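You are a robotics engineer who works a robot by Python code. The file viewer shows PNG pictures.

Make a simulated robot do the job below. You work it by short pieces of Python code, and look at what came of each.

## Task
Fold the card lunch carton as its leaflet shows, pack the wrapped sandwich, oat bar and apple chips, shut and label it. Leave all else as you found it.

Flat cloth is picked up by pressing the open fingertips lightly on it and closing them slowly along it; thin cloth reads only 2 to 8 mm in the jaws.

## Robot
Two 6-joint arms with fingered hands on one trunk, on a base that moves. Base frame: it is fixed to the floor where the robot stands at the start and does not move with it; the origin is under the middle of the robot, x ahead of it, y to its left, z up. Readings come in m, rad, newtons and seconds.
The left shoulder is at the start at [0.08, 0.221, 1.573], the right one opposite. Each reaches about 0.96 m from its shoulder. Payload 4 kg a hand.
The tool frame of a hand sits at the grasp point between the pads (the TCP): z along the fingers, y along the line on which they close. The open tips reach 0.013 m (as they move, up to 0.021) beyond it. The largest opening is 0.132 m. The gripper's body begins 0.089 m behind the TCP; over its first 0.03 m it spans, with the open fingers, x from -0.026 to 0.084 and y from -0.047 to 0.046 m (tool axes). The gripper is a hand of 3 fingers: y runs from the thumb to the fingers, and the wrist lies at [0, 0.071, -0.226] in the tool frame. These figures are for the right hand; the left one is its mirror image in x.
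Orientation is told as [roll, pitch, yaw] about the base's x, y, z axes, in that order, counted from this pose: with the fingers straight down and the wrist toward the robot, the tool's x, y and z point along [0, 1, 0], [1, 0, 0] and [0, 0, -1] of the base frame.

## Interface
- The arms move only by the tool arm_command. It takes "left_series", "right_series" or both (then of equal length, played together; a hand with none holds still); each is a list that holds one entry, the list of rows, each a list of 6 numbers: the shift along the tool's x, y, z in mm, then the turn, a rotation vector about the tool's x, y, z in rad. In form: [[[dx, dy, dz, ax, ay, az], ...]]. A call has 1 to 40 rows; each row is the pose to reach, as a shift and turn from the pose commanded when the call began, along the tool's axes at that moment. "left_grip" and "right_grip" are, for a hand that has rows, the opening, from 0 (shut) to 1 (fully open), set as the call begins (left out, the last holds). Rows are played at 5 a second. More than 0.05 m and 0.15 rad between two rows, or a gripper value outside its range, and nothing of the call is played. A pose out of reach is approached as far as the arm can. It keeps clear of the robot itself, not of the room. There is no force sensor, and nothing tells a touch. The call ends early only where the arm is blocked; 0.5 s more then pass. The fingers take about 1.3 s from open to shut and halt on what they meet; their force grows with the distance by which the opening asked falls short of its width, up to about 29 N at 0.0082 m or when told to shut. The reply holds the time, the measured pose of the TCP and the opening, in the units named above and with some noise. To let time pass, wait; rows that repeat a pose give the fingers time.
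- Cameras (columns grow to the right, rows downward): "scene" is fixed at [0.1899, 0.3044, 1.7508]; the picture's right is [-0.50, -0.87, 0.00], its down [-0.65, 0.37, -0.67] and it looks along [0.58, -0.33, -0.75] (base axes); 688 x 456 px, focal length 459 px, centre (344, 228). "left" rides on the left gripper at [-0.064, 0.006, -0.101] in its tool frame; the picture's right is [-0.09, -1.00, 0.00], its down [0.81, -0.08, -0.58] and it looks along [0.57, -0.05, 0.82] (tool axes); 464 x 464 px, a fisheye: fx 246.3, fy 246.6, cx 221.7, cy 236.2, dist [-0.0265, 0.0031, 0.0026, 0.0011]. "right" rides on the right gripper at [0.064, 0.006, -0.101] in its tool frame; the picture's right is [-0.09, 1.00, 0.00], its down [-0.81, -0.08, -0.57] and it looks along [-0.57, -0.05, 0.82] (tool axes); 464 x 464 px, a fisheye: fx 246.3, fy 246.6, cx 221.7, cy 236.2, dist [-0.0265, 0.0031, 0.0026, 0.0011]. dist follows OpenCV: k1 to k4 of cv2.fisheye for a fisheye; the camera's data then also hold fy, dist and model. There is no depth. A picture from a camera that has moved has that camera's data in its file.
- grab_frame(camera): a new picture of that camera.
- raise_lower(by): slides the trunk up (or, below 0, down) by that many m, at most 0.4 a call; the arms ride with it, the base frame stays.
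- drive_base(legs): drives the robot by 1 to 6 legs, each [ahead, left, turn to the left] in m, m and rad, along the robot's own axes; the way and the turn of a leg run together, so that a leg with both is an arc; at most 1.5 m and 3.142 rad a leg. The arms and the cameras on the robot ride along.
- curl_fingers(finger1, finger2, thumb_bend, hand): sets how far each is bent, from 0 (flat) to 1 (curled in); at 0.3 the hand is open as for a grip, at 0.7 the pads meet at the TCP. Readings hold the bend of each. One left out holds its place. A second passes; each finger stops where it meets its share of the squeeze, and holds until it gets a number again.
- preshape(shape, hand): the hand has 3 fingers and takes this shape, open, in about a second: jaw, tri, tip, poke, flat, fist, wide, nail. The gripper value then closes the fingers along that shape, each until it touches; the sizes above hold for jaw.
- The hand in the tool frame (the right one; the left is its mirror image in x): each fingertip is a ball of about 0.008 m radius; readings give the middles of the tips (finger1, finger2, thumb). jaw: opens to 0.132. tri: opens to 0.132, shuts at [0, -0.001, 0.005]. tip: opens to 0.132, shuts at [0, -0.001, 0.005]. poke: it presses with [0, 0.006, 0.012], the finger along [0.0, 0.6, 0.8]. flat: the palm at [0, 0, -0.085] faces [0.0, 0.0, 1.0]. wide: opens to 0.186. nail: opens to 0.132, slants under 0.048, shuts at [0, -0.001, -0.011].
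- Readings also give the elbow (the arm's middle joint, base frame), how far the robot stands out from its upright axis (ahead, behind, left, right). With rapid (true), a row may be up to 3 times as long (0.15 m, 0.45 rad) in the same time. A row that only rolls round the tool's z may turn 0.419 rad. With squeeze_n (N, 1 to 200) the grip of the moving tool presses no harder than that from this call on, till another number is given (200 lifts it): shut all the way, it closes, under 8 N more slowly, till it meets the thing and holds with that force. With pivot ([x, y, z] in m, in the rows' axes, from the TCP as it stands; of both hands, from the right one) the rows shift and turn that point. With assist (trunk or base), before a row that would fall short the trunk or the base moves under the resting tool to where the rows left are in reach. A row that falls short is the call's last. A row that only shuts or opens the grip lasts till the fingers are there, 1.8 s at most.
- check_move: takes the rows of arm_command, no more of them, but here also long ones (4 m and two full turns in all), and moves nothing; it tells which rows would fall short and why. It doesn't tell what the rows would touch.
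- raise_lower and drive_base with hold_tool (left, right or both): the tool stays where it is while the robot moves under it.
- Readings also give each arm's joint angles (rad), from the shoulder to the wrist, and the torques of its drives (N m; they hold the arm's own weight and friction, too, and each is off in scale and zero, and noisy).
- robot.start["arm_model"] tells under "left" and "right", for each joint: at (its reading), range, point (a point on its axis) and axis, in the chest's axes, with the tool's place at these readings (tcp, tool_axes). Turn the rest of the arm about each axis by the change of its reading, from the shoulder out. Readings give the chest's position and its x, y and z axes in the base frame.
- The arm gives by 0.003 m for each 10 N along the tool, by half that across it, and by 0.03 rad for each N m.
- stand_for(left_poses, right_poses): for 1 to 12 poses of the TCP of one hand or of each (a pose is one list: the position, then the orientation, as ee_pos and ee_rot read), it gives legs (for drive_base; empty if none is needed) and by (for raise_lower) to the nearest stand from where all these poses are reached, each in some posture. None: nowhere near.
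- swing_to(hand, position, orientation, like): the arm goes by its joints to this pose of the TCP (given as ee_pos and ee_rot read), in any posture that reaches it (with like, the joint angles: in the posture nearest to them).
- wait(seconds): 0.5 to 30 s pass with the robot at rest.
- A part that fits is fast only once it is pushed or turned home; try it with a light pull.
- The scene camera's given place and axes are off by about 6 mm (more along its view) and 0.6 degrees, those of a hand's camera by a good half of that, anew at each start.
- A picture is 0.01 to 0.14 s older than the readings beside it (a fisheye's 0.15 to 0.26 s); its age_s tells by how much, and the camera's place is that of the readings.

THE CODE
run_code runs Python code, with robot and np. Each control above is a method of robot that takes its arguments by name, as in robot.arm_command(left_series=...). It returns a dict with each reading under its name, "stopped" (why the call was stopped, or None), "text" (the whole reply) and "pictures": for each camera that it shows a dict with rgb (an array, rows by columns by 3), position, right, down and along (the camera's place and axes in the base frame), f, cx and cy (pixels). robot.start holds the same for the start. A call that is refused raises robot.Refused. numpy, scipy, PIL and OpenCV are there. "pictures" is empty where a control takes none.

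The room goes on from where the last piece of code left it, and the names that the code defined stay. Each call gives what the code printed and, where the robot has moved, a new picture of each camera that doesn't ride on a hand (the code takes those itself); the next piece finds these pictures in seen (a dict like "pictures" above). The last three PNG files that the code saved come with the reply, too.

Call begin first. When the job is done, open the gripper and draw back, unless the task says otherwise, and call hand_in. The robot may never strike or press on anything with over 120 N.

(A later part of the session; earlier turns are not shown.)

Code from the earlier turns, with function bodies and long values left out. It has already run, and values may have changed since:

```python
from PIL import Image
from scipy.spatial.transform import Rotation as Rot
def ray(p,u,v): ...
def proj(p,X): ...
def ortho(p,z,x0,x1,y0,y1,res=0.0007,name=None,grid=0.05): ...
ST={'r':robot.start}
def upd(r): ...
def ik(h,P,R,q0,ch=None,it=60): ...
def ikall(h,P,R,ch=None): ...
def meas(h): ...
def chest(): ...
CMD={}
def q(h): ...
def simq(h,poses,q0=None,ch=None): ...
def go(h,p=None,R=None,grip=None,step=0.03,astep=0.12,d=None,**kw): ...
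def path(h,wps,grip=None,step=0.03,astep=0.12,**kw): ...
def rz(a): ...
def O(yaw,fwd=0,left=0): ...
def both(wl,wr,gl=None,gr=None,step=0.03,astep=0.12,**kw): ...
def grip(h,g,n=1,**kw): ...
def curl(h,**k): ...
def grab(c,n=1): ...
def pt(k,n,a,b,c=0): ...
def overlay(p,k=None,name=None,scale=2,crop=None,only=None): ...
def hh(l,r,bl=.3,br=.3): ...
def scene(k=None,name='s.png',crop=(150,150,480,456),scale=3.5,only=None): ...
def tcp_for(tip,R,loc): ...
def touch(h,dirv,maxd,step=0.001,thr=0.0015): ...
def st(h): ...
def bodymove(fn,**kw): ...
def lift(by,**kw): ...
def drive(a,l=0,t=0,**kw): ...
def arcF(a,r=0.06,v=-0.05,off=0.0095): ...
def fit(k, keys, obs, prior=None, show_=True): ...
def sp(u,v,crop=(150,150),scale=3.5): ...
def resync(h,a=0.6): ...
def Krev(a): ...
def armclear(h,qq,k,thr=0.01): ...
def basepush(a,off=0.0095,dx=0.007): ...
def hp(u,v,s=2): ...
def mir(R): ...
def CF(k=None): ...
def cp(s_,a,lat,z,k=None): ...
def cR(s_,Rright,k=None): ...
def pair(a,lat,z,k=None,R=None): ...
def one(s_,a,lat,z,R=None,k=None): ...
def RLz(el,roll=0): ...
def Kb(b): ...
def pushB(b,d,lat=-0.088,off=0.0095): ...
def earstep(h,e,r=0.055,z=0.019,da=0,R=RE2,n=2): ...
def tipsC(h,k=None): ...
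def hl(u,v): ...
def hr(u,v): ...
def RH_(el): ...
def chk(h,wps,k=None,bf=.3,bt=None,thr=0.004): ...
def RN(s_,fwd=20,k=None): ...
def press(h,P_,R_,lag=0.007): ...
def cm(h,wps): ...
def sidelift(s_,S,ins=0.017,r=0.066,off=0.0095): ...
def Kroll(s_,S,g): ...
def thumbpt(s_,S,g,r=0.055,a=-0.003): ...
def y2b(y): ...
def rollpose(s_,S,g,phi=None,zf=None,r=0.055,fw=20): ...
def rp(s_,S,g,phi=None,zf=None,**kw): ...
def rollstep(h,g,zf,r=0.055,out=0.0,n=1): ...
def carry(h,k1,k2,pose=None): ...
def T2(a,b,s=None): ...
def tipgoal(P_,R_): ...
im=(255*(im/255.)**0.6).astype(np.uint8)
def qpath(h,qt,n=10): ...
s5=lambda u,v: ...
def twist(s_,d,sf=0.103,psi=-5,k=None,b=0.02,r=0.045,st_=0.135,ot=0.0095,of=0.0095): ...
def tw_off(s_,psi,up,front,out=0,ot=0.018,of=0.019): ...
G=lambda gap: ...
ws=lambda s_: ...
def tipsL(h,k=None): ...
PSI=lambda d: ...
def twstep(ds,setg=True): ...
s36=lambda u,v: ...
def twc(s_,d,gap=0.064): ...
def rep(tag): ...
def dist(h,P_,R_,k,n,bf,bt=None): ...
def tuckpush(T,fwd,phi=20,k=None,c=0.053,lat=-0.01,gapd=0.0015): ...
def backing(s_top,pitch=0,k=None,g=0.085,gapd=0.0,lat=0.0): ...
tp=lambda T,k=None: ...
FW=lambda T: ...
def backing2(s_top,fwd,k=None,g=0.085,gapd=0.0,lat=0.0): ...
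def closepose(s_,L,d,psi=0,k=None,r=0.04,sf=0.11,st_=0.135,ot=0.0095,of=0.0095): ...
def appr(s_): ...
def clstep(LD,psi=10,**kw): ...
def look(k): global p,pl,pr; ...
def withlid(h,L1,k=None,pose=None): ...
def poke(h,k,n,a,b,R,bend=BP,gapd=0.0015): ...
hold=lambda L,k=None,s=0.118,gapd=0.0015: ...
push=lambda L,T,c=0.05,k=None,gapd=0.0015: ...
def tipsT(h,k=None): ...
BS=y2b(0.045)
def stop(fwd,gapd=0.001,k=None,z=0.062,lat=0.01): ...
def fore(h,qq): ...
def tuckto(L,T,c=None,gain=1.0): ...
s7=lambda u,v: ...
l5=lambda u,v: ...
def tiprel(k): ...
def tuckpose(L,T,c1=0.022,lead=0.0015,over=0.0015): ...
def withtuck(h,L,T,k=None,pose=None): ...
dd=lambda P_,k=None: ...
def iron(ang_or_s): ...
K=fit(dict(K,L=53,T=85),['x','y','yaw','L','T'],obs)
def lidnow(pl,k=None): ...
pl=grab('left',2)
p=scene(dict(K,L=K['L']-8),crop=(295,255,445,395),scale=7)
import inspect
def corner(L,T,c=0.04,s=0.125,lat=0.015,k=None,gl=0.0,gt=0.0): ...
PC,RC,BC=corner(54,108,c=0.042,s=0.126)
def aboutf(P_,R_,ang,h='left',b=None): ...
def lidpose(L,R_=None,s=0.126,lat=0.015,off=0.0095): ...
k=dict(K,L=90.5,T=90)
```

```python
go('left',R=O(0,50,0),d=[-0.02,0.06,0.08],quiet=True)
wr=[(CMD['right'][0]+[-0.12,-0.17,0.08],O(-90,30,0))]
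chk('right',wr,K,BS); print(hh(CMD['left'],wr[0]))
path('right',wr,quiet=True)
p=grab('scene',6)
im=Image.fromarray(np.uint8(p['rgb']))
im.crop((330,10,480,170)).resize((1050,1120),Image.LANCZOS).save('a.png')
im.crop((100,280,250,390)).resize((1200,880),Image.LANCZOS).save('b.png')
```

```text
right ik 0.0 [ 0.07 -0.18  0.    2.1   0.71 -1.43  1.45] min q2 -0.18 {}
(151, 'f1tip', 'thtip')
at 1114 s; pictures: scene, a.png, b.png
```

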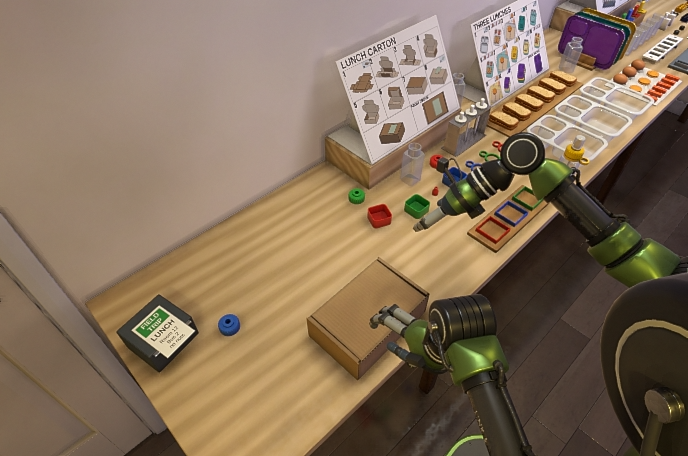

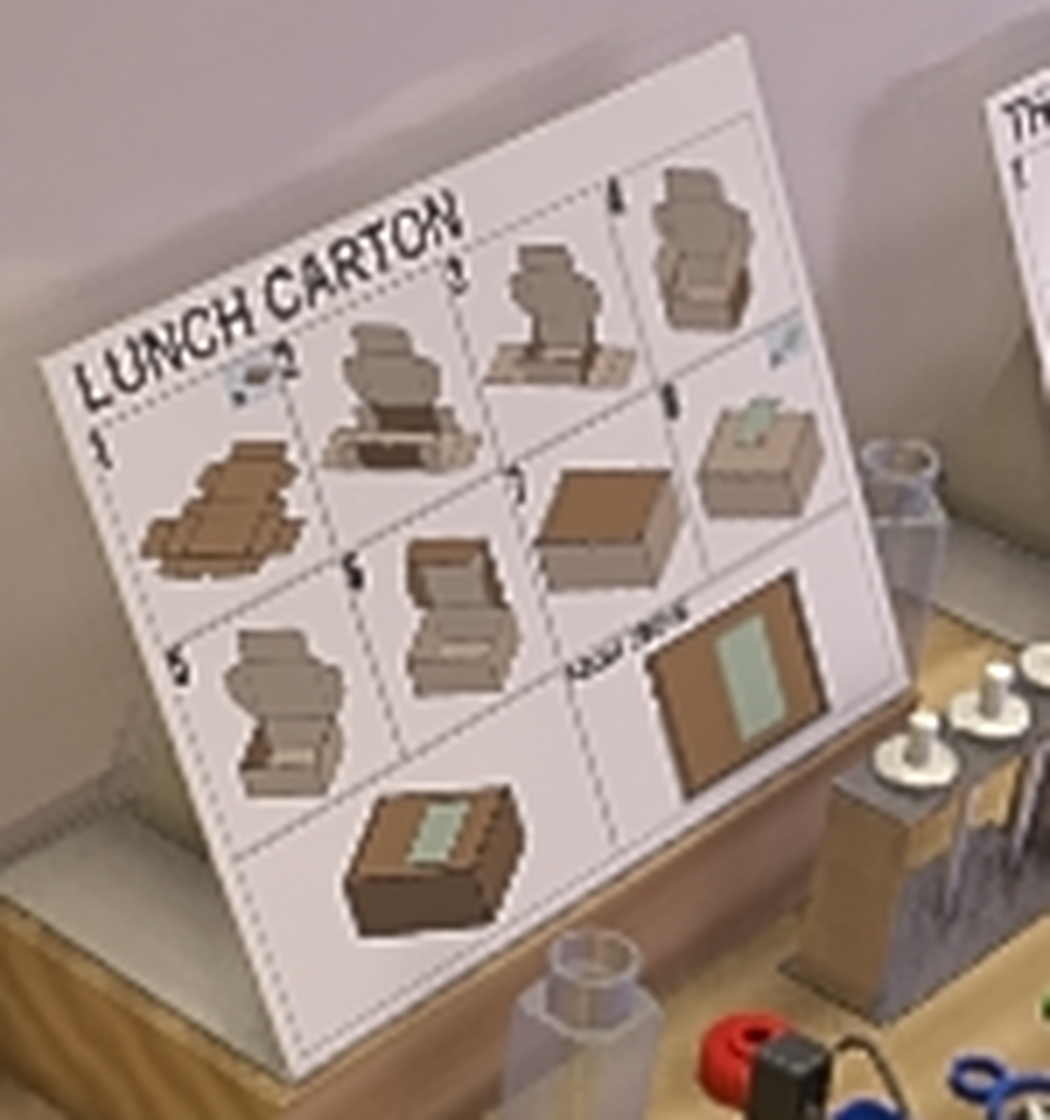

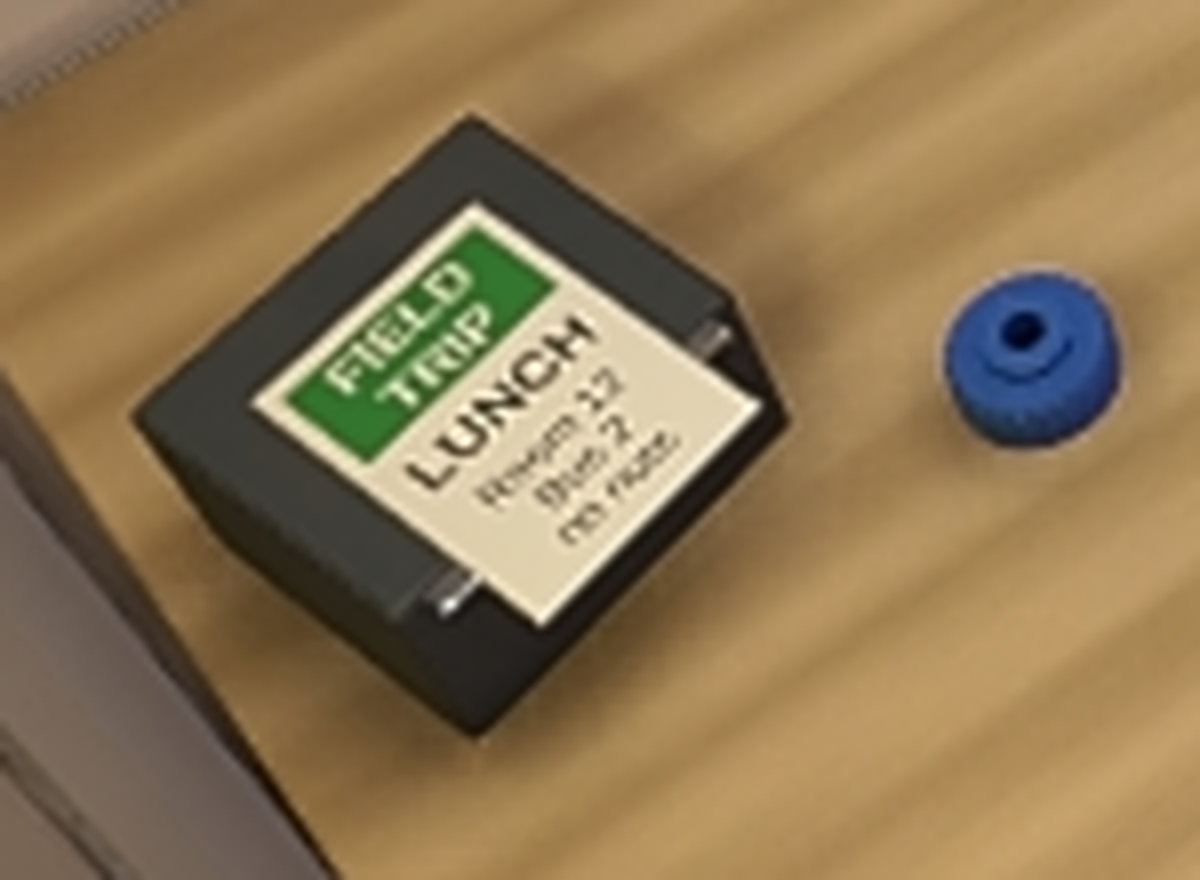

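```python
aL=np.array([0.976,0.217,0]); nearC=np.array([0.829,0.1838,0.879])
RG=rz(12.5)@O(0,90,0); PG=nearC+0.008*aL
ch=chest(); print(ch if not isinstance(ch,tuple) else ch[0])
RPl=rz(K['yaw'])@O(0,73,0); PPl=cp(1,-0.05,0,0.11)
def chz(dz,dx=0,dy=0):
    c=chest(); return (c[0]+np.array([dx,dy,dz]),)+tuple(c[1:])
for dz in (0,-0.1,-0.15,-0.2,-0.25):
    print(dz,'grasp',[np.round(x,2).tolist() for x in ikall('left',PG,RG,chz(dz))],'\n   place',[np.round(x,2).tolist() for x in ikall('left',PPl,RPl,chz(dz))])
```

```text
[ 0.1115 -0.199   1.539 ]
0 grasp [] 
   place [[-0.85, -0.18, 0.0, 1.51, -0.5, -0.97, 1.02], [-0.85, -0.18, 0.0, 1.51, 2.64, 0.97, -2.12]]
-0.1 grasp [[0.17, 0.29, 0.0, 0.96, 0.05, -0.38, -0.06]] 
   place [[-0.85, -0.24, 0.0, 1.86, -0.43, -1.23, 0.88], [-0.85, -0.24, 0.0, 1.86, 2.71, 1.23, -2.26]]
-0.15 grasp [[0.17, 0.24, 0.0, 1.2, 0.03, -0.56, -0.05]] 
   place [[-0.85, -0.24, 0.0, 2.0, -0.41, -1.37, 0.82], [-0.85, -0.24, 0.0, 2.0, 2.73, 1.37, -2.33]]
-0.2 grasp [[0.17, 0.21, 0.0, 1.38, 0.03, -0.72, -0.04]] 
   place [[-0.85, -0.22, 0.0, 2.13, -0.41, -1.5, 0.75], [-0.85, -0.22, 0.0, 2.13, 2.74, 1.5, -2.39]]
-0.25 grasp [[0.17, 0.21, 0.0, 1.53, 0.02, -0.86, -0.03]] 
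   place [[-0.85, -0.17, 0.0, 2.24, -0.41, -1.65, 0.69], [-0.85, -0.17, 0.0, 2.24, 2.74, 1.65, -2.45]]
at 1114 s; pictures: none, as the robot has not moved
```

```python
Ppre=PG-0.13*aL+[0,0,0.05+0.15]
wl=[(CMD['left'][0]+[0.02,0.08,0.06],O(0,70,0)),(Ppre,RG)]
wr=[(CMD['right'][0]+[0,0,0.12],O(-90,42,0))]
chk('left',wl,K,BC,thr=0.03); chk('right',wr,K,BS,thr=0.03)
both(wl,wr,quiet=True)
lift(-0.15); st('left'); st('right'); print(q('left'),q('right'))
pl=grab('left',3); overlay(pl,None,'l.png',2)
```

```text
left ik 0.0 [ 0.18 -0.14  0.    1.78  0.04 -0.77 -0.05] min q2 -0.54 {}
right ik 0.0 [ 0.07 -0.19  0.    2.39  0.7  -1.5   1.51] min q2 -0.2 {}
chest [ 0.1128 -0.1977  1.3879] heading [0.153, -0.1685, 0.301]
left lag [ 1.8  1.1 -2.3] tips [[0.7151, 0.145, 0.9594], [0.7109, 0.1677, 0.9595], [0.7146, 0.1574, 0.899]] tau [0.63 5.74 0.08 7.08 0.26 1.1  0.07]
right lag [ 0.5  0.6 -1.2] tips [[0.6309, -0.3885, 1.024], [0.613, -0.3893, 1.0083], [0.621, -0.303, 1.0162]] tau [-1.46  3.63 -4.3   7.1   0.33  0.72 -0.33]
[ 0.18  -0.161  0.     1.812  0.031 -0.777 -0.045] [ 0.08  -0.201  0.     2.412  0.71  -1.503  1.497]
at 1119 s; pictures: scene, l.png
```

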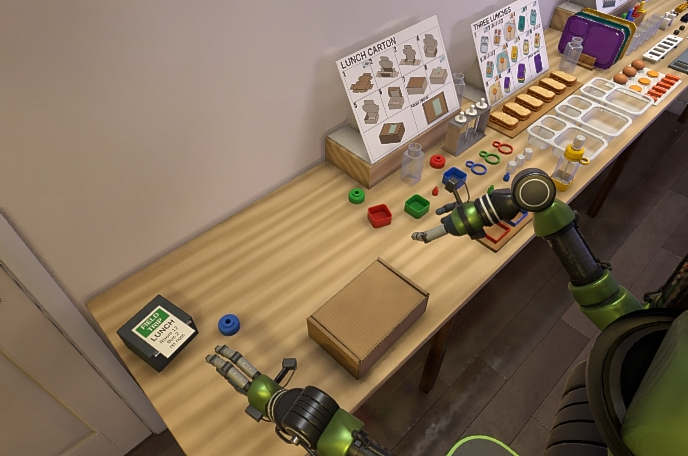

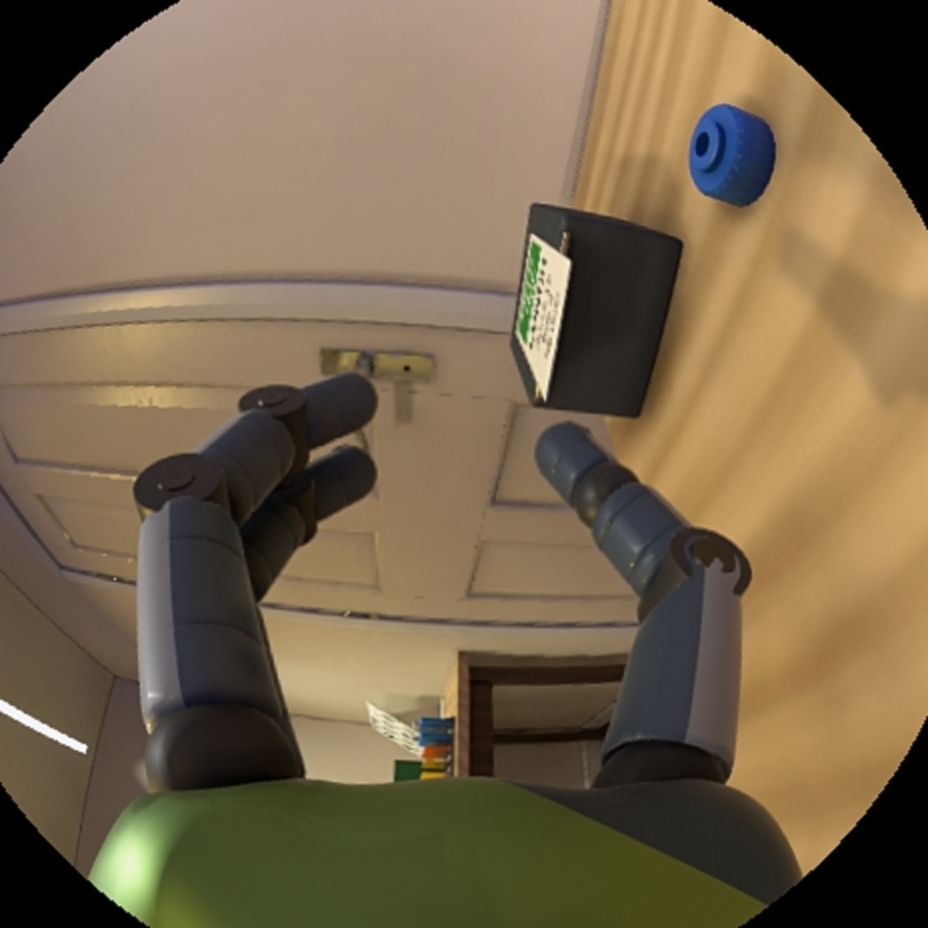

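```python
curl('left',finger1=0.61,finger2=0.61,thumb_bend=0.61)
go('left',PG-0.06*aL+[0,0,0.055],RG,quiet=True); upd(robot.wait(seconds=0.5)); pA=grab('left',3)
go('left',PG-0.045*aL+[0,0,0.003],RG,step=0.015,quiet=True); upd(robot.wait(seconds=0.5)); pB=grab('left',3); st('left')
ps=grab('scene',4)
overlay(pA,None,'a.png',4,(200,60,400,260)); overlay(pB,None,'b.png',4,(150,60,350,260)); overlay(ps,None,'s.png',8,(110,285,240,385))
```

```text
left lag [ 2.8 -0.1 -1.9] tips [[0.7977, 0.1649, 0.9072], [0.793, 0.1887, 0.9066], [0.7935, 0.1768, 0.8595]] tau [ 0.54 10.24 -0.03  7.32  0.11  1.13  0.06]
at 1124 s; pictures: scene, a.png, b.png, s.png
```

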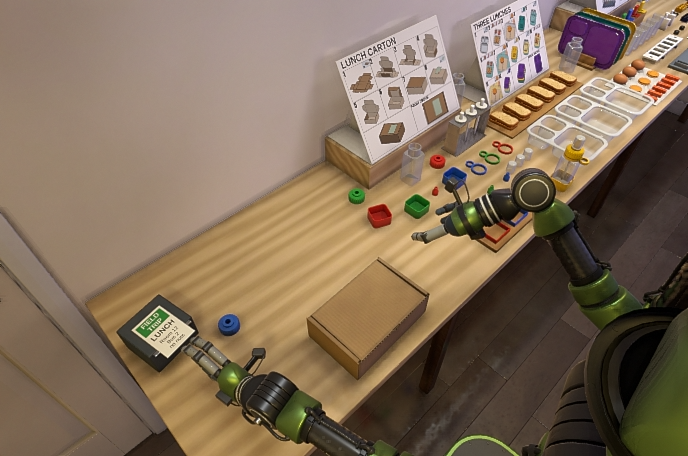

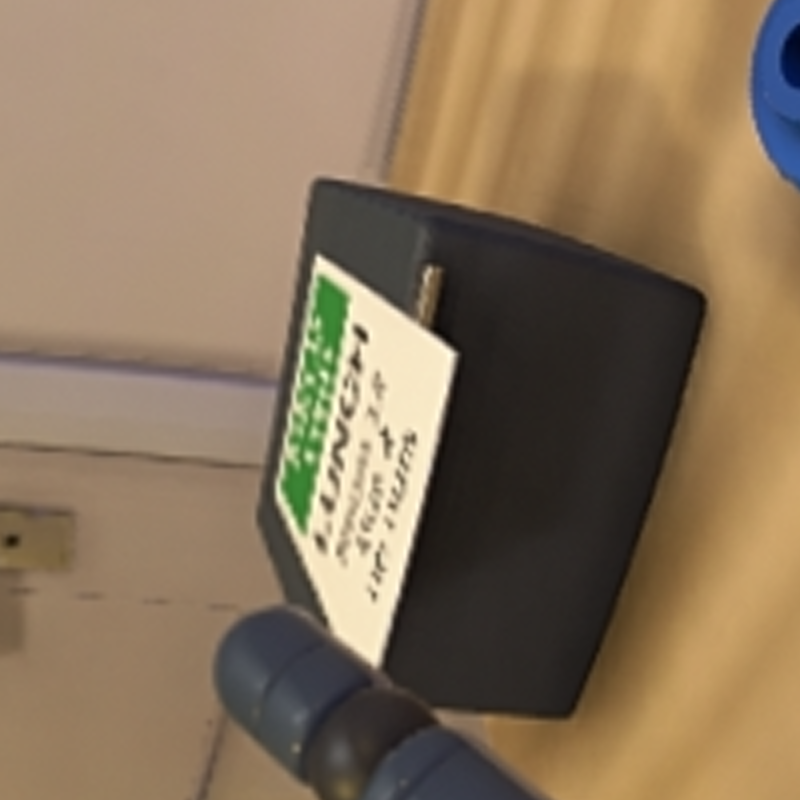

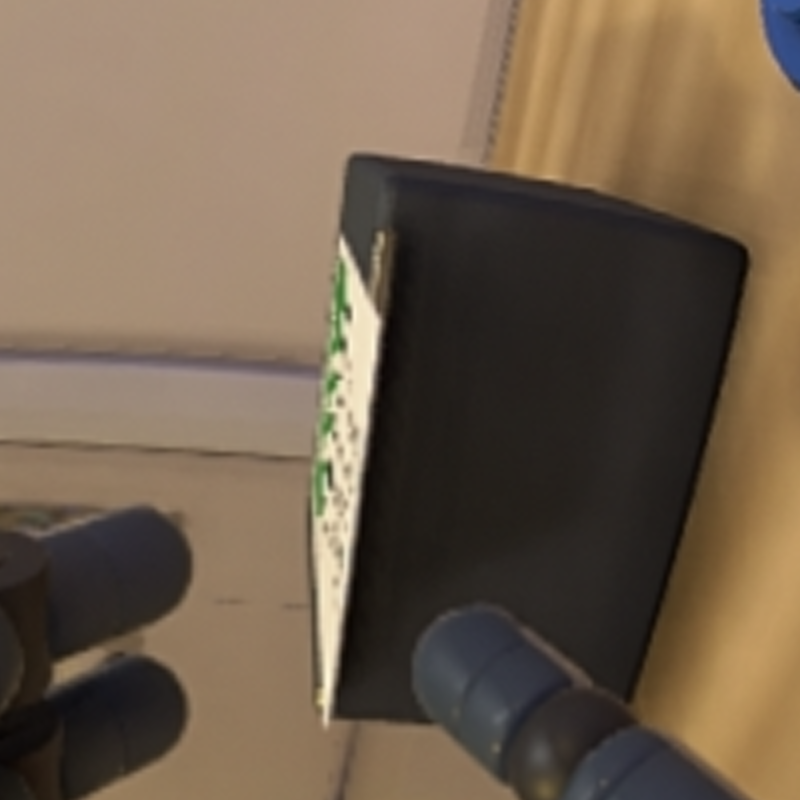

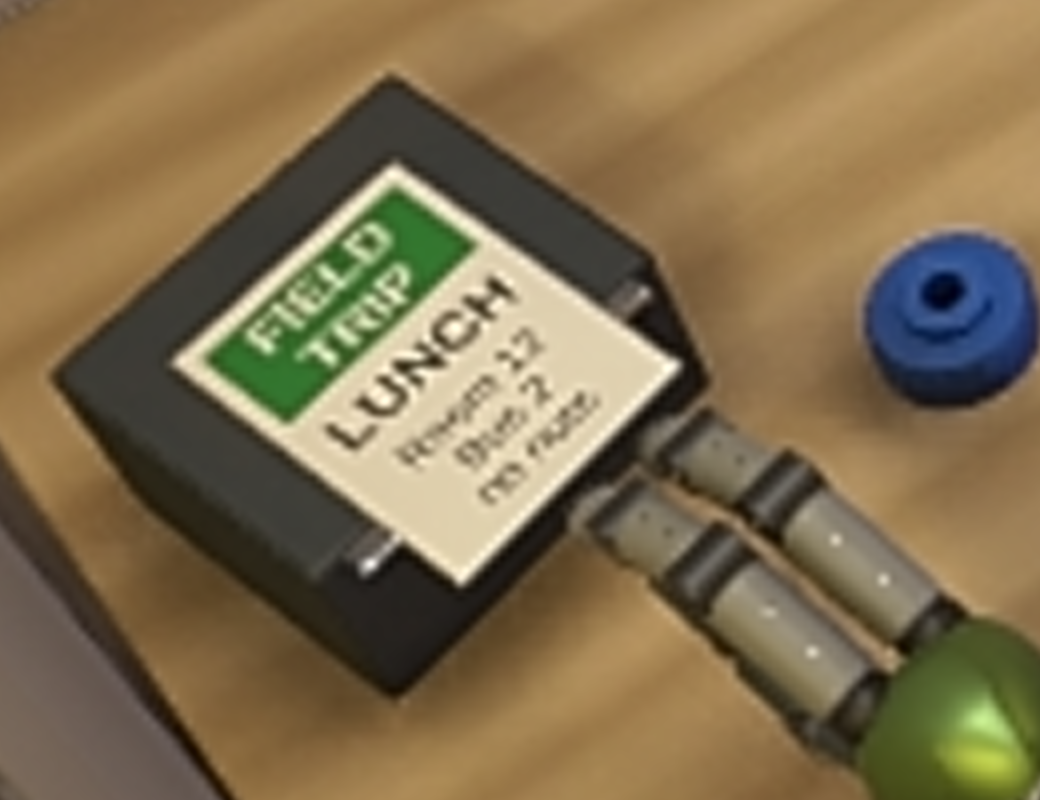

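```python
def zz(u,v,o,s): return (o[0]+(u+.5)/s-.5,o[1]+(v+.5)/s-.5)
A=lambda u,v:(pA,zz(u,v,(200,60),4)); Bq=lambda u,v:(pB,zz(u,v,(150,60),4)); S=lambda u,v:(ps,zz(u,v,(110,285),8))
def tri2(obs):
    M=np.zeros((3,3));b=np.zeros(3);L=[]
    for p_,uv in obs:
        o,d=ray(p_,*uv); w=1/np.linalg.norm(o-nearC)*p_['f']/300; Pm=(np.eye(3)-np.outer(d,d))*w*w; M+=Pm;b+=Pm@o
    X=np.linalg.solve(M,b); return X,[np.round(proj(p_,X)-uv,1).tolist() for p_,uv in obs]
pts={'NR':[A(460,353),Bq(381,319),S(684,365)],'NL':[Bq(327,728),S(462,588)],'FR':[A(318,253),Bq(342,234),S(395,160)],'FL':[A(274,503),S(168,363)],
 'barR':[A(432,268),Bq(385,232),S(645,288)],'botR':[A(706,296),Bq(748,252),S(710,380)],'botL':[A(570,716),S(398,698)]}
LC={}
for n,o in pts.items():
    X,r=tri2(o); LC[n]=X; print(n,X.round(4),r)
print([round(np.linalg.norm(LC[a]-LC[b]),4) for a,b in (('NR','NL'),('FR','FL'),('NR','FR'),('NL','FL'))])
d=(LC['FR']+LC['FL']-LC['NR']-LC['NL'])/2; print(np.degrees(np.arctan2(d[1],d[0])),(LC['NR']+LC['NL'])/2)
```

```text
NR [0.8368 0.146  0.8743] [[-0.5, -0.6], [0.2, 0.2], [0.2, 1.4]]
NL [0.8211 0.221  0.8746] [[-0.1, -0.1], [0.0, 0.7]]
FR [0.9492 0.1722 0.8742] [[-0.3, 0.2], [0.1, -0.4], [-0.1, 1.6]]
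FL [0.9315 0.2482 0.8749] [[-0.2, -0.3], [-0.1, 1.9]]
barR [0.8661 0.1416 0.8723] [[-0.5, -0.1], [0.3, -0.2], [0.1, 1.6]]
botR [0.8763 0.1351 0.7998] [[-0.3, 0.2], [0.1, -0.6], [-0.1, 1.7]]
botL [0.8495 0.2473 0.8012] [[-0.1, -0.2], [0.3, 1.2]]
[np.float64(0.0766), np.float64(0.078), np.float64(0.1154), np.float64(0.1137)]
13.455281834114762 [0.8289 0.1835 0.8744]
at 1124 s; pictures: none, as the robot has not moved
```

```python
aL=np.array([np.cos(np.radians(13.0)),np.sin(np.radians(13.0)),0]); nearC=np.array([0.829,0.1835,0.8745])
RG=rz(13.0)@O(0,90,0); PG=nearC+(0.012-0.0045)*aL+[0,0,0.0005]
def servo(h,P_,R_,n=2,tol=0.0007,step=0.008):
    go(h,P_,R_,step=step,quiet=True)
    for i in range(n):
        e=P_-meas(h)[0]
        if np.linalg.norm(e)<tol: break
        go(h,d=np.clip(e,-0.004,0.004),quiet=True)
    print(h,'err',((P_-meas(h)[0])*1000).round(1),'rot',np.degrees(Rot.from_matrix(R_@meas(h)[1].T).as_rotvec()).round(1))
go('left',PG-0.03*aL,RG,step=0.008,quiet=True)
servo('left',PG,RG); st('left')
pl=grab('left',3); overlay(pl,None,'l.png',4,(130,110,330,310)); ps=grab('scene',3); overlay(ps,None,'s.png',8,(110,285,240,385))
```

```text
left err [-0.2  0.5  0.6] rot [-0.2  0.1  0.1]
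left lag [ 2.1  1.6 -2. ] tips [[0.8442, 0.1737, 0.8977], [0.8392, 0.1974, 0.8972], [0.84, 0.1856, 0.85]] tau [-0.16 12.09 -0.45  7.41  0.13  1.15  0.06]
at 1127 s; pictures: scene, l.png, s.png
```

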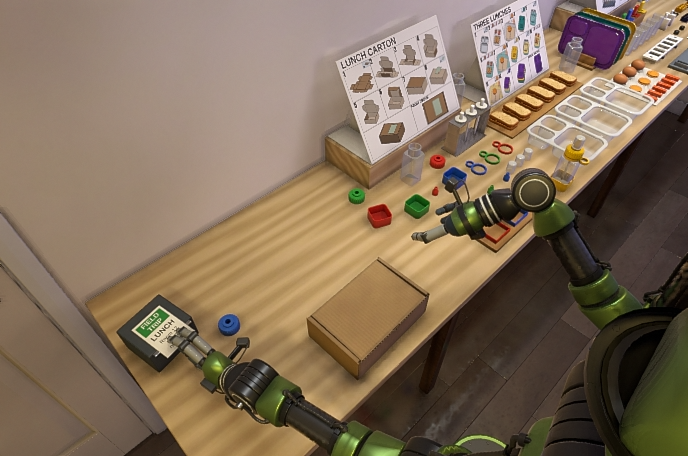

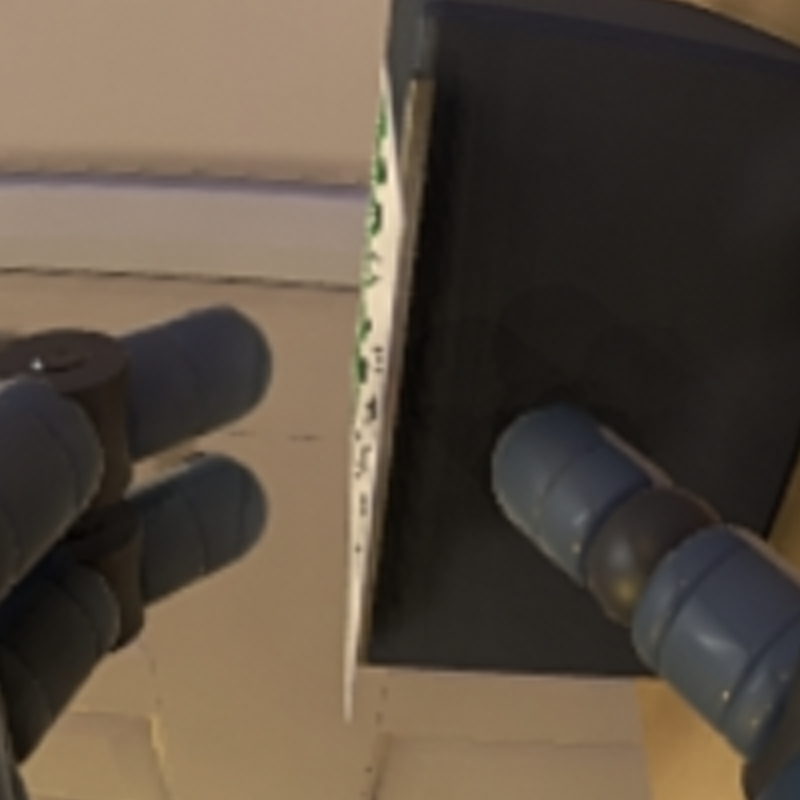

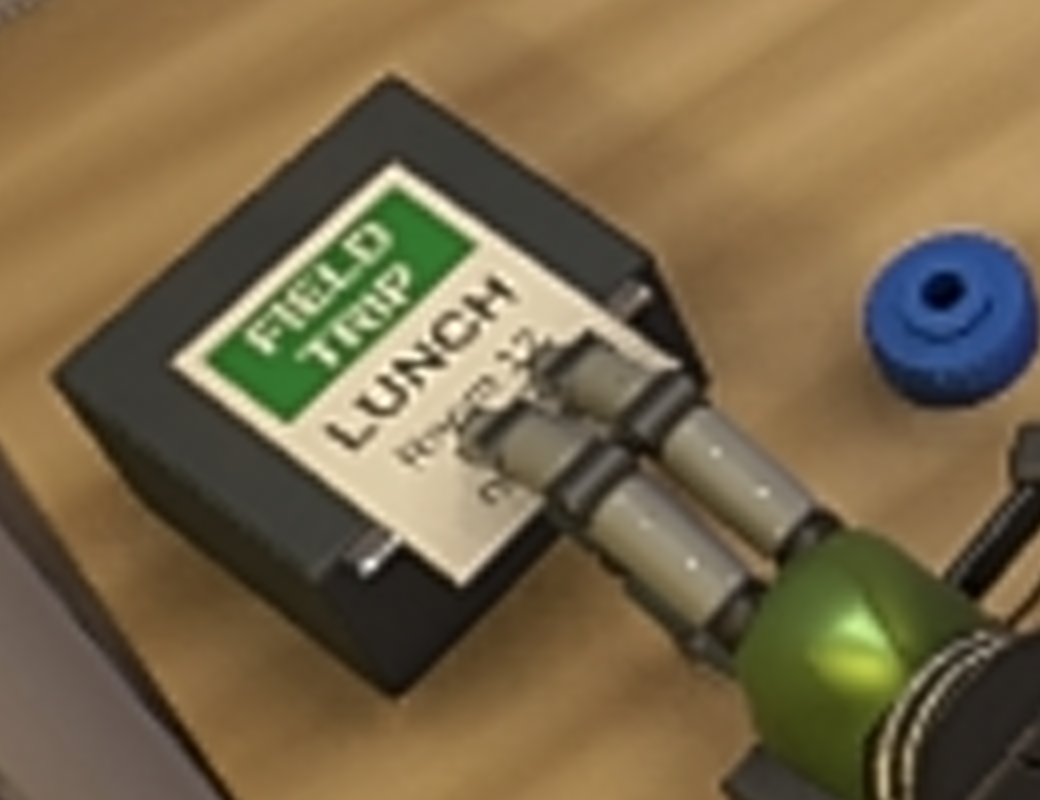

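```python
grip('left',0.0,n=8,squeeze_n=6); upd(robot.wait(seconds=1.0)); st('left')
print({k_:v for k_,v in ST['r'].items() if k_.startswith('left') and ('grip' in k_ or 'finger' in k_ or 'open' in k_ or 'bend' in k_)})
pl=grab('left',3); overlay(pl,None,'l.png',4,(130,110,330,310)); ps=grab('scene',3); overlay(ps,None,'s.png',8,(110,285,240,385))
```

```text
left lag [ 1.9  1.7 -2. ] tips [[0.844, 0.1735, 0.8822], [0.8409, 0.1976, 0.8829], [0.8397, 0.1858, 0.8682]] tau [ 0.09 11.69 -0.24  6.57  0.13  0.92  0.13]
{'left_grip_width': 0.0, 'left_bend': [0.7, 0.7, 0.7], 'left_fingertips': [[-0.0125, 0.0078, 0.0046], [0.0117, 0.0084, 0.007], [0.0004, -0.0062, 0.0032]]}
at 1131 s; pictures: scene, l.png, s.png
```

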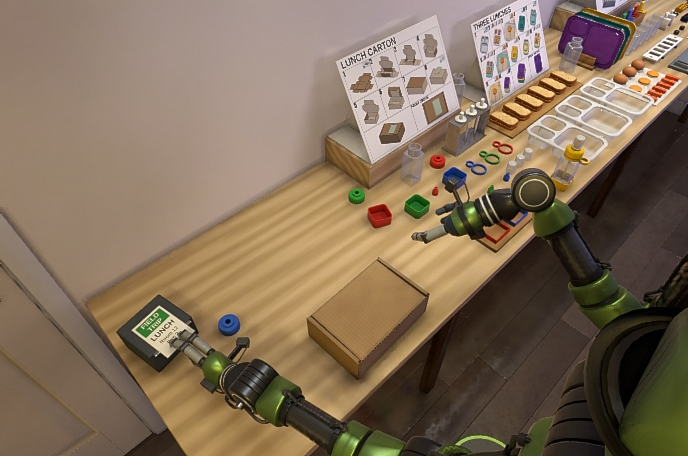

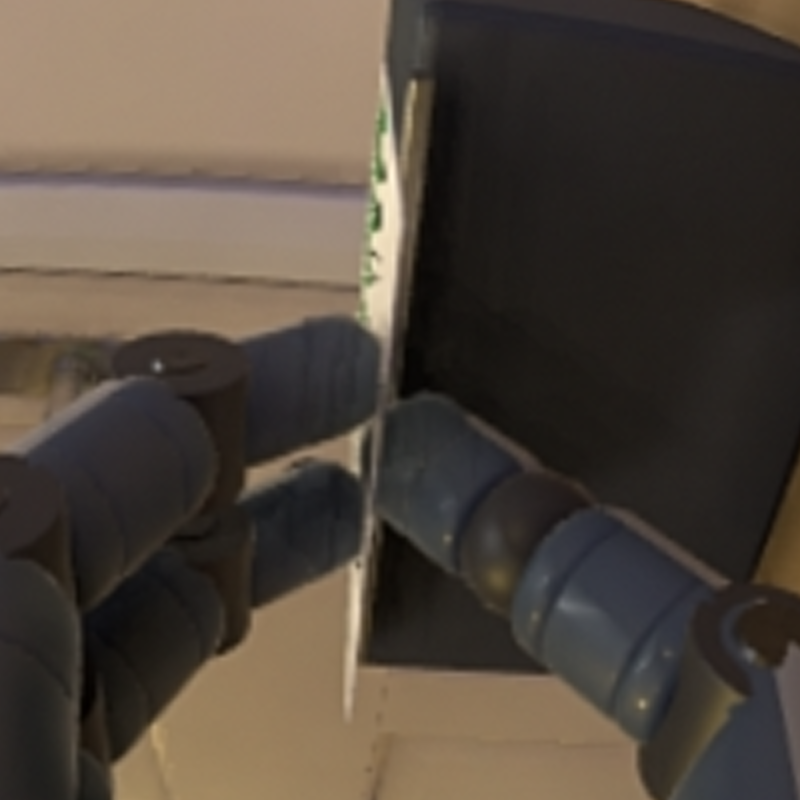

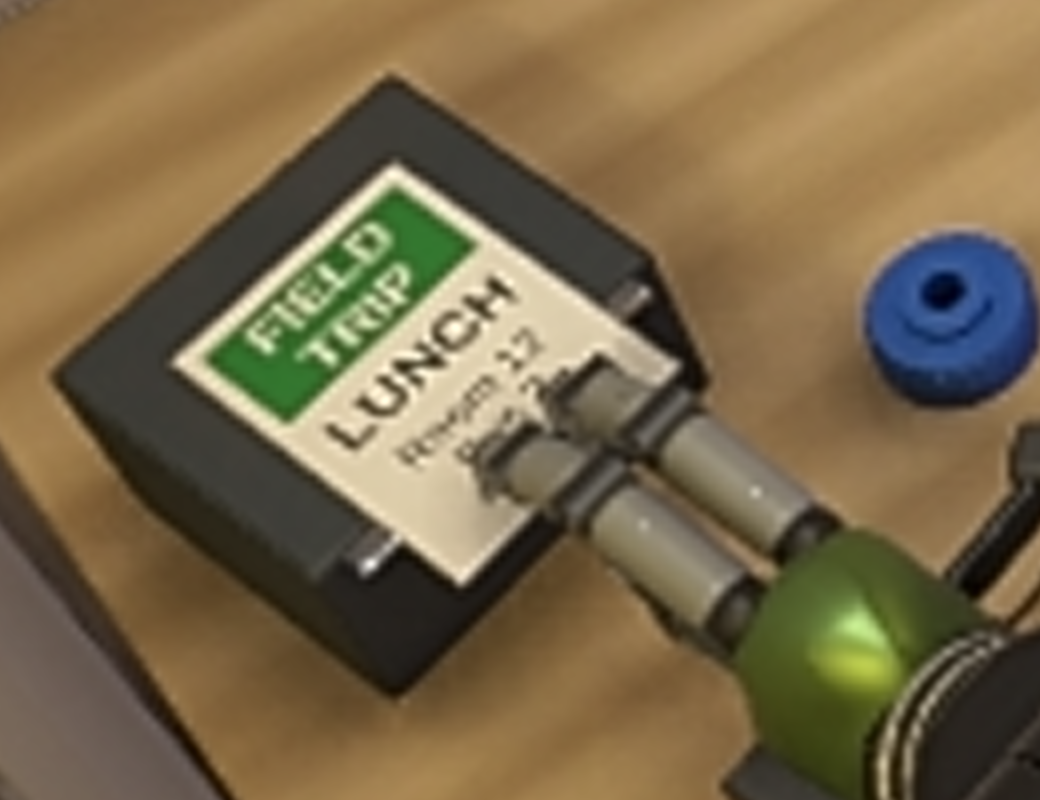

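```python
go('left',d=-0.005*aL+np.array([0,0,0.003]),step=0.001,quiet=True); upd(robot.wait(seconds=0.5)); st('left')
def lk():
    global pl,ps
    print(ST['r']['left_grip_width'],ST['r']['left_fingertips'])
    pl=grab('left',2); overlay(pl,None,'l.png',3,(90,60,390,360)); ps=grab('scene',3); overlay(ps,None,'s.png',7,(110,285,250,400))
lk()
```

```text
left lag [ 2.5  0.9 -1.9] tips [[0.8385, 0.1731, 0.8851], [0.8346, 0.1978, 0.8846], [0.8342, 0.1854, 0.8711]] tau [ 0.17 12.32  0.2   7.02  0.11  1.23  0.11]
0.0 [[-0.0125, 0.0078, 0.0046], [0.0124, 0.0073, 0.0064], [0.0004, -0.0062, 0.0032]]
at 1133 s; pictures: scene, l.png, s.png
```

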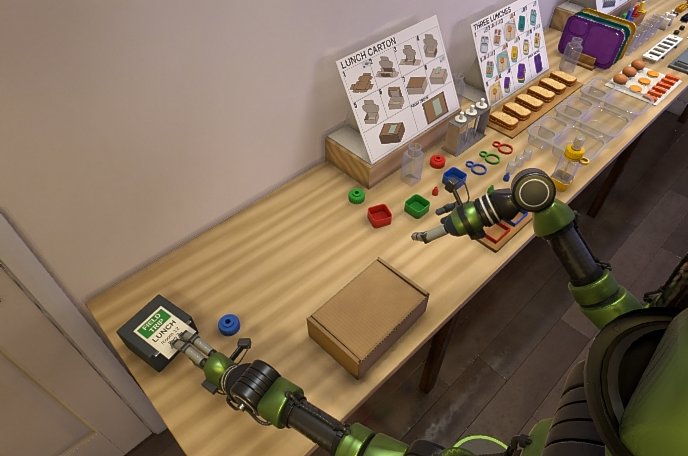

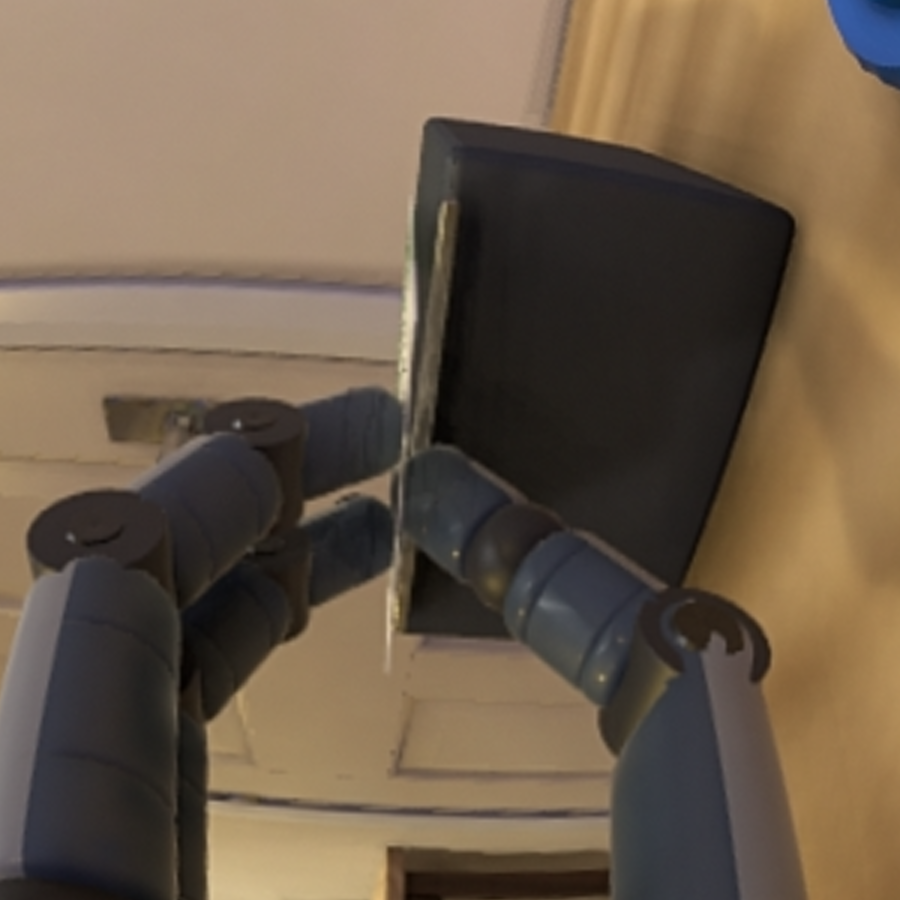

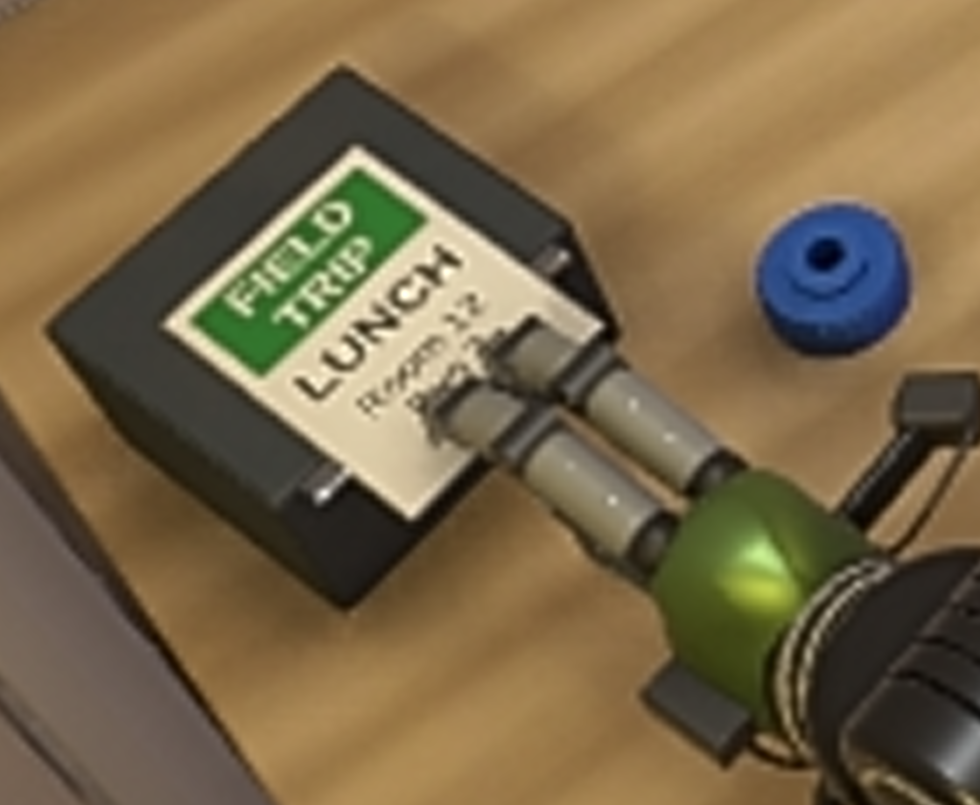

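```python
go('left',d=-0.012*aL+np.array([0,0,0.018]),step=0.003,quiet=True); upd(robot.wait(seconds=1.5)); st('left'); lk()
```

```text
left lag [ 1.5  0.1 -2.4] tips [[0.8278, 0.1712, 0.9036], [0.824, 0.1959, 0.9032], [0.8236, 0.1835, 0.8896]] tau [ 0.1  11.56 -0.25  7.06  0.14  1.19  0.08]
0.0 [[-0.0125, 0.0078, 0.0046], [0.0124, 0.0073, 0.0064], [0.0004, -0.0062, 0.0032]]
at 1137 s; pictures: scene, l.png, s.png
```

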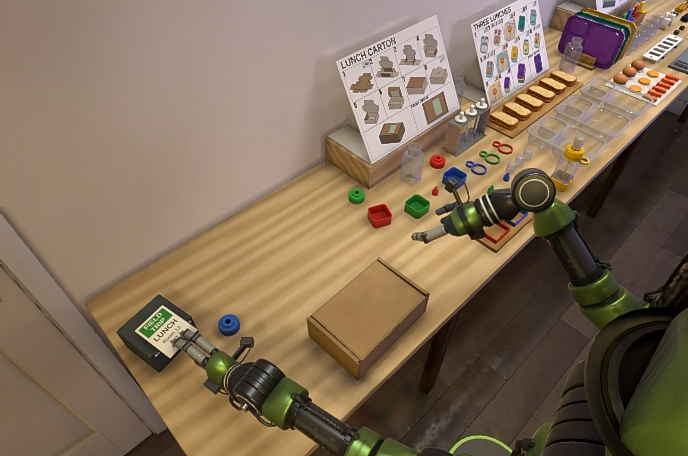

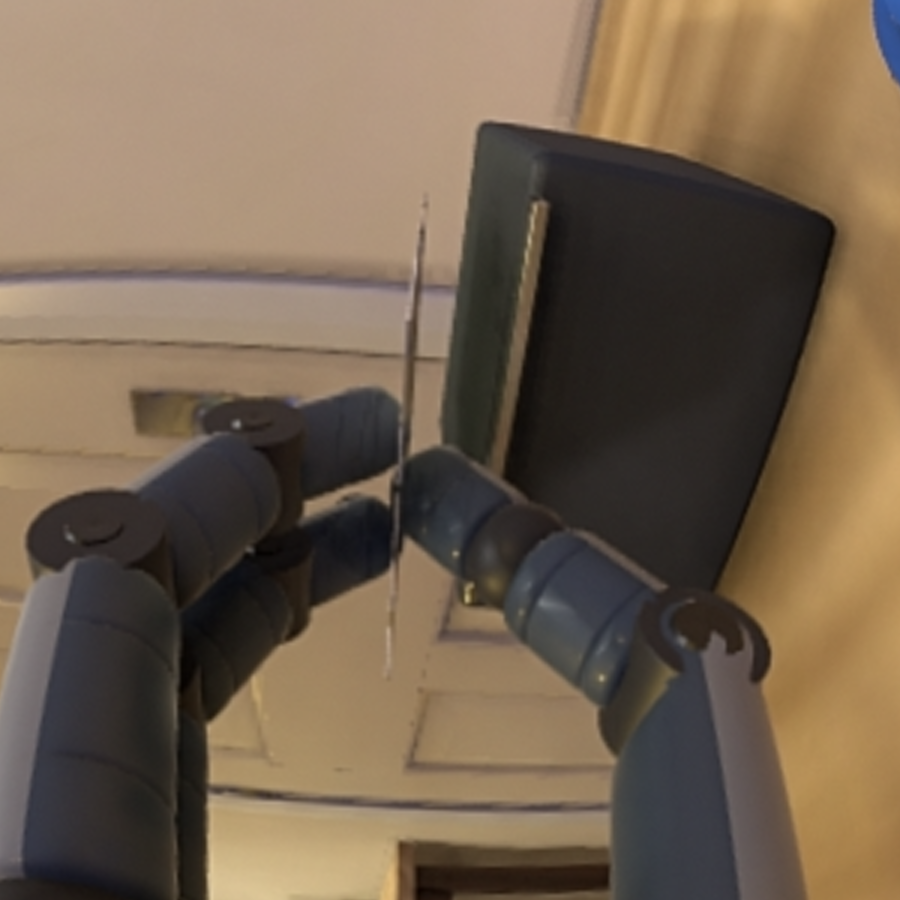

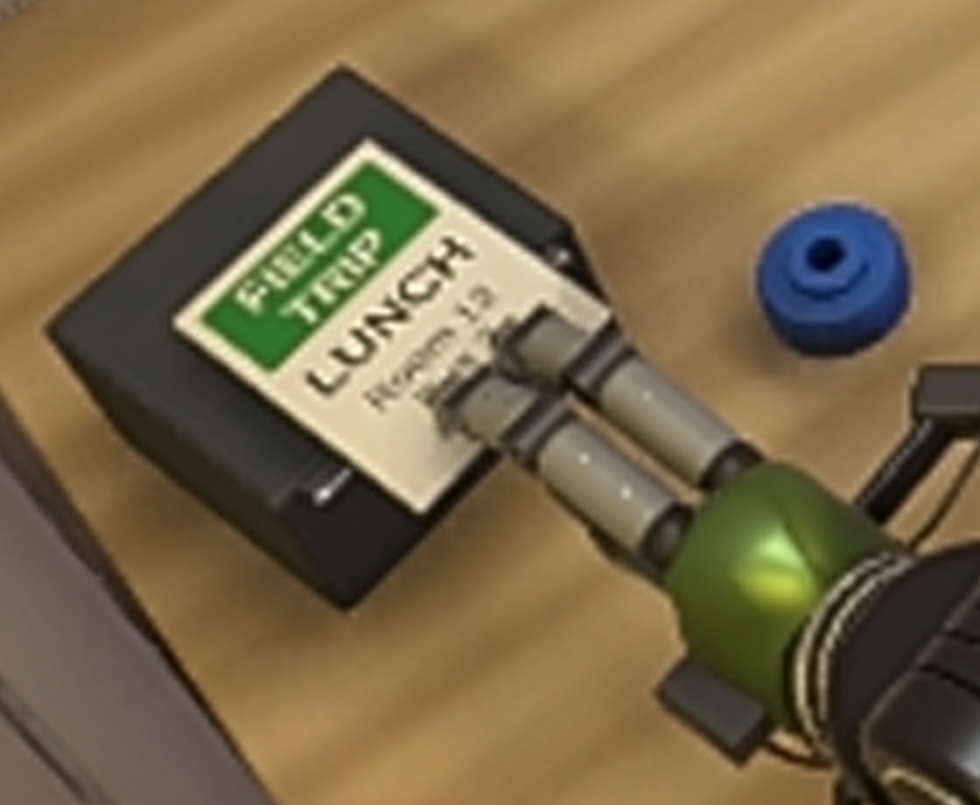

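```python
LW,LL=0.076,0.114
def labelpts(k):  # corners in tool frame: FL,FR,NR,NL ; k: droop, yaw, dx, dz
    Rl=Rot.from_euler('yx',[k['yaw'],k['droop']],degrees=True).as_matrix()
    c=np.array([[LW/2,0,LL],[-LW/2,0,LL],[-LW/2,0,0],[LW/2,0,0]])+[k['dx'],0,-k['dz']]
    return c@Rl.T+[0,0.0005,0.005]
KL=dict(droop=3,yaw=0,dx=0,dz=0.012)
print(labelpts(KL).round(4))
def placepose(tilt,h=0.0,sfar=0.0185,lat=0.0):
    R_=rz(K['yaw'])@O(0,90-tilt,0); c=labelpts(KL); e=R_@(c[0]-c[1]); 
    R_=rz(K['yaw']+90-np.degrees(np.arctan2(e[1],e[0])))@R_
    return pt(K,'L',0.156+sfar,lat,-0.0015-h)-R_@((c[0]+c[1])/2),R_
for t in (12,15,18,21):
    P_,R_=placepose(t); print(t,P_.round(4),[ (n,round(dist('left',P_,R_,K,n,0.7)[0],4),dist('left',P_,R_,K,n,0.7)[1]) for n in ('L','F')])
for fwd in (10,20,30,40):
    Rr=cR(-1,O(-90,fwd,0)); Pr=tcp_for(pt(K,'L',0.156+0.035,0,-0.03),Rr,np.array([0,0,0.005]))
    print(fwd,[np.round(x,2).tolist() for x in ikall('right',Pr,Rr)],hh(placepose(16),(Pr,Rr),0.7,0.6))
```

```text
[[ 0.038  -0.0048  0.1069]
 [-0.038  -0.0048  0.1069]
 [-0.038   0.0011 -0.007 ]
 [ 0.038   0.0011 -0.007 ]]
12 [ 0.5768 -0.1727  0.909 ] [('L', np.float64(-0.0019), 'thd'), ('F', np.float64(-0.0046), 'thd')]
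15 [ 0.5783 -0.1726  0.9144] [('L', np.float64(0.004), 'thd'), ('F', np.float64(0.0022), 'thd')]
18 [ 0.5802 -0.1725  0.9197] [('L', np.float64(0.0102), 'thp'), ('F', np.float64(0.0076), 'thp')]
21 [ 0.5823 -0.1725  0.9249] [('L', np.float64(0.016), 'thp'), ('F', np.float64(0.0138), 'thp')]
10 [[-0.31, 0.24, 0.0, 1.74, 0.59, -1.56, 1.99], [-0.31, 0.24, 0.0, 1.74, -2.55, 1.56, -1.16]] (50, 'f1tip', 'f2d')
20 [[-0.35, 0.14, 0.0, 1.85, 0.53, -1.42, 1.9], [-0.35, 0.14, 0.0, 1.85, -2.61, 1.42, -1.24]] (47, 'f1tip', 'f2d')
30 [[-0.38, 0.04, 0.0, 1.92, 0.47, -1.25, 1.82], [-0.38, 0.04, 0.0, 1.92, -2.67, 1.25, -1.33]] (29, 'f2p', 'palm')
40 [[-0.42, -0.05, 0.0, 1.95, -2.72, 1.05, -1.42], [-0.42, -0.05, 0.0, 1.95, 0.43, -1.05, 1.72]] (9, 'f2p', 'palm')
at 1137 s; pictures: none, as the robot has not moved
```

```python
RV=cR(-1,O(-90,8,0)); PV=tcp_for(pt(K,'L',0.156+0.035,0,-0.125),RV,np.array([0,0,0.005]))
wr=[(PV+[0,-0.05,0.02],cR(-1,O(-90,20,0))),(PV,RV)]
chk('right',wr,K,0.3,thr=0.03)
curl('right',finger1=0.3,finger2=0.3,thumb_bend=0.3)
path('right',wr,quiet=True); upd(robot.wait(seconds=0.5))
pr0=grab('right',3); overlay(pr0,K,'r0.png',2,only=['F','B','L','SL','SR'])
Ph,Rh=placepose(16,h=0.03)
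wl=[(CMD['left'][0]-0.05*aL+[0,0,0.05],CMD['left'][1]),(np.array([0.62,0.03,0.975]),rz(6)@O(0,82,0)),(Ph+[-0.01,0,0.015],Rh),(Ph,Rh)]
chk('left',wl,K,0.7,thr=0.04); print([hh(x,(PV,RV),0.7,0.3) for x in wl])
path('left',wl,step=0.012,astep=0.04,quiet=True); upd(robot.wait(seconds=1)); st('left')
pl=grab('left',3); pr=grab('right',3); ps=grab('scene',4)
overlay(pr,None,'r.png',2); overlay(pl,None,'l.png',2)
```

```text
right ik 0.0 [-0.31  0.36  0.    1.88  0.62 -1.79  2.15] min q2 -0.14 {}
left ik 0.0001 [-0.85 -0.22  0.    2.09 -0.42 -1.44  0.78] min q2 -0.39 {'F': ('thp', 31), 'L': ('thp', 33), 'T': ('thp', 33)}
[(159, 'cam', 'thtip'), (104, 'f1d', 'thtip'), (87, 'f1d', 'f2d'), (86, 'f1d', 'f2tip')]
left lag [ 2.   1.2 -0.8] tips [[0.5825, -0.1846, 0.9534], [0.5832, -0.1616, 0.9529], [0.5776, -0.1734, 0.9401]] tau [ 0.18  3.94  0.01  6.79 -0.39  0.77  0.1 ]
at 1151 s; pictures: scene, r0.png, r.png, l.png
```

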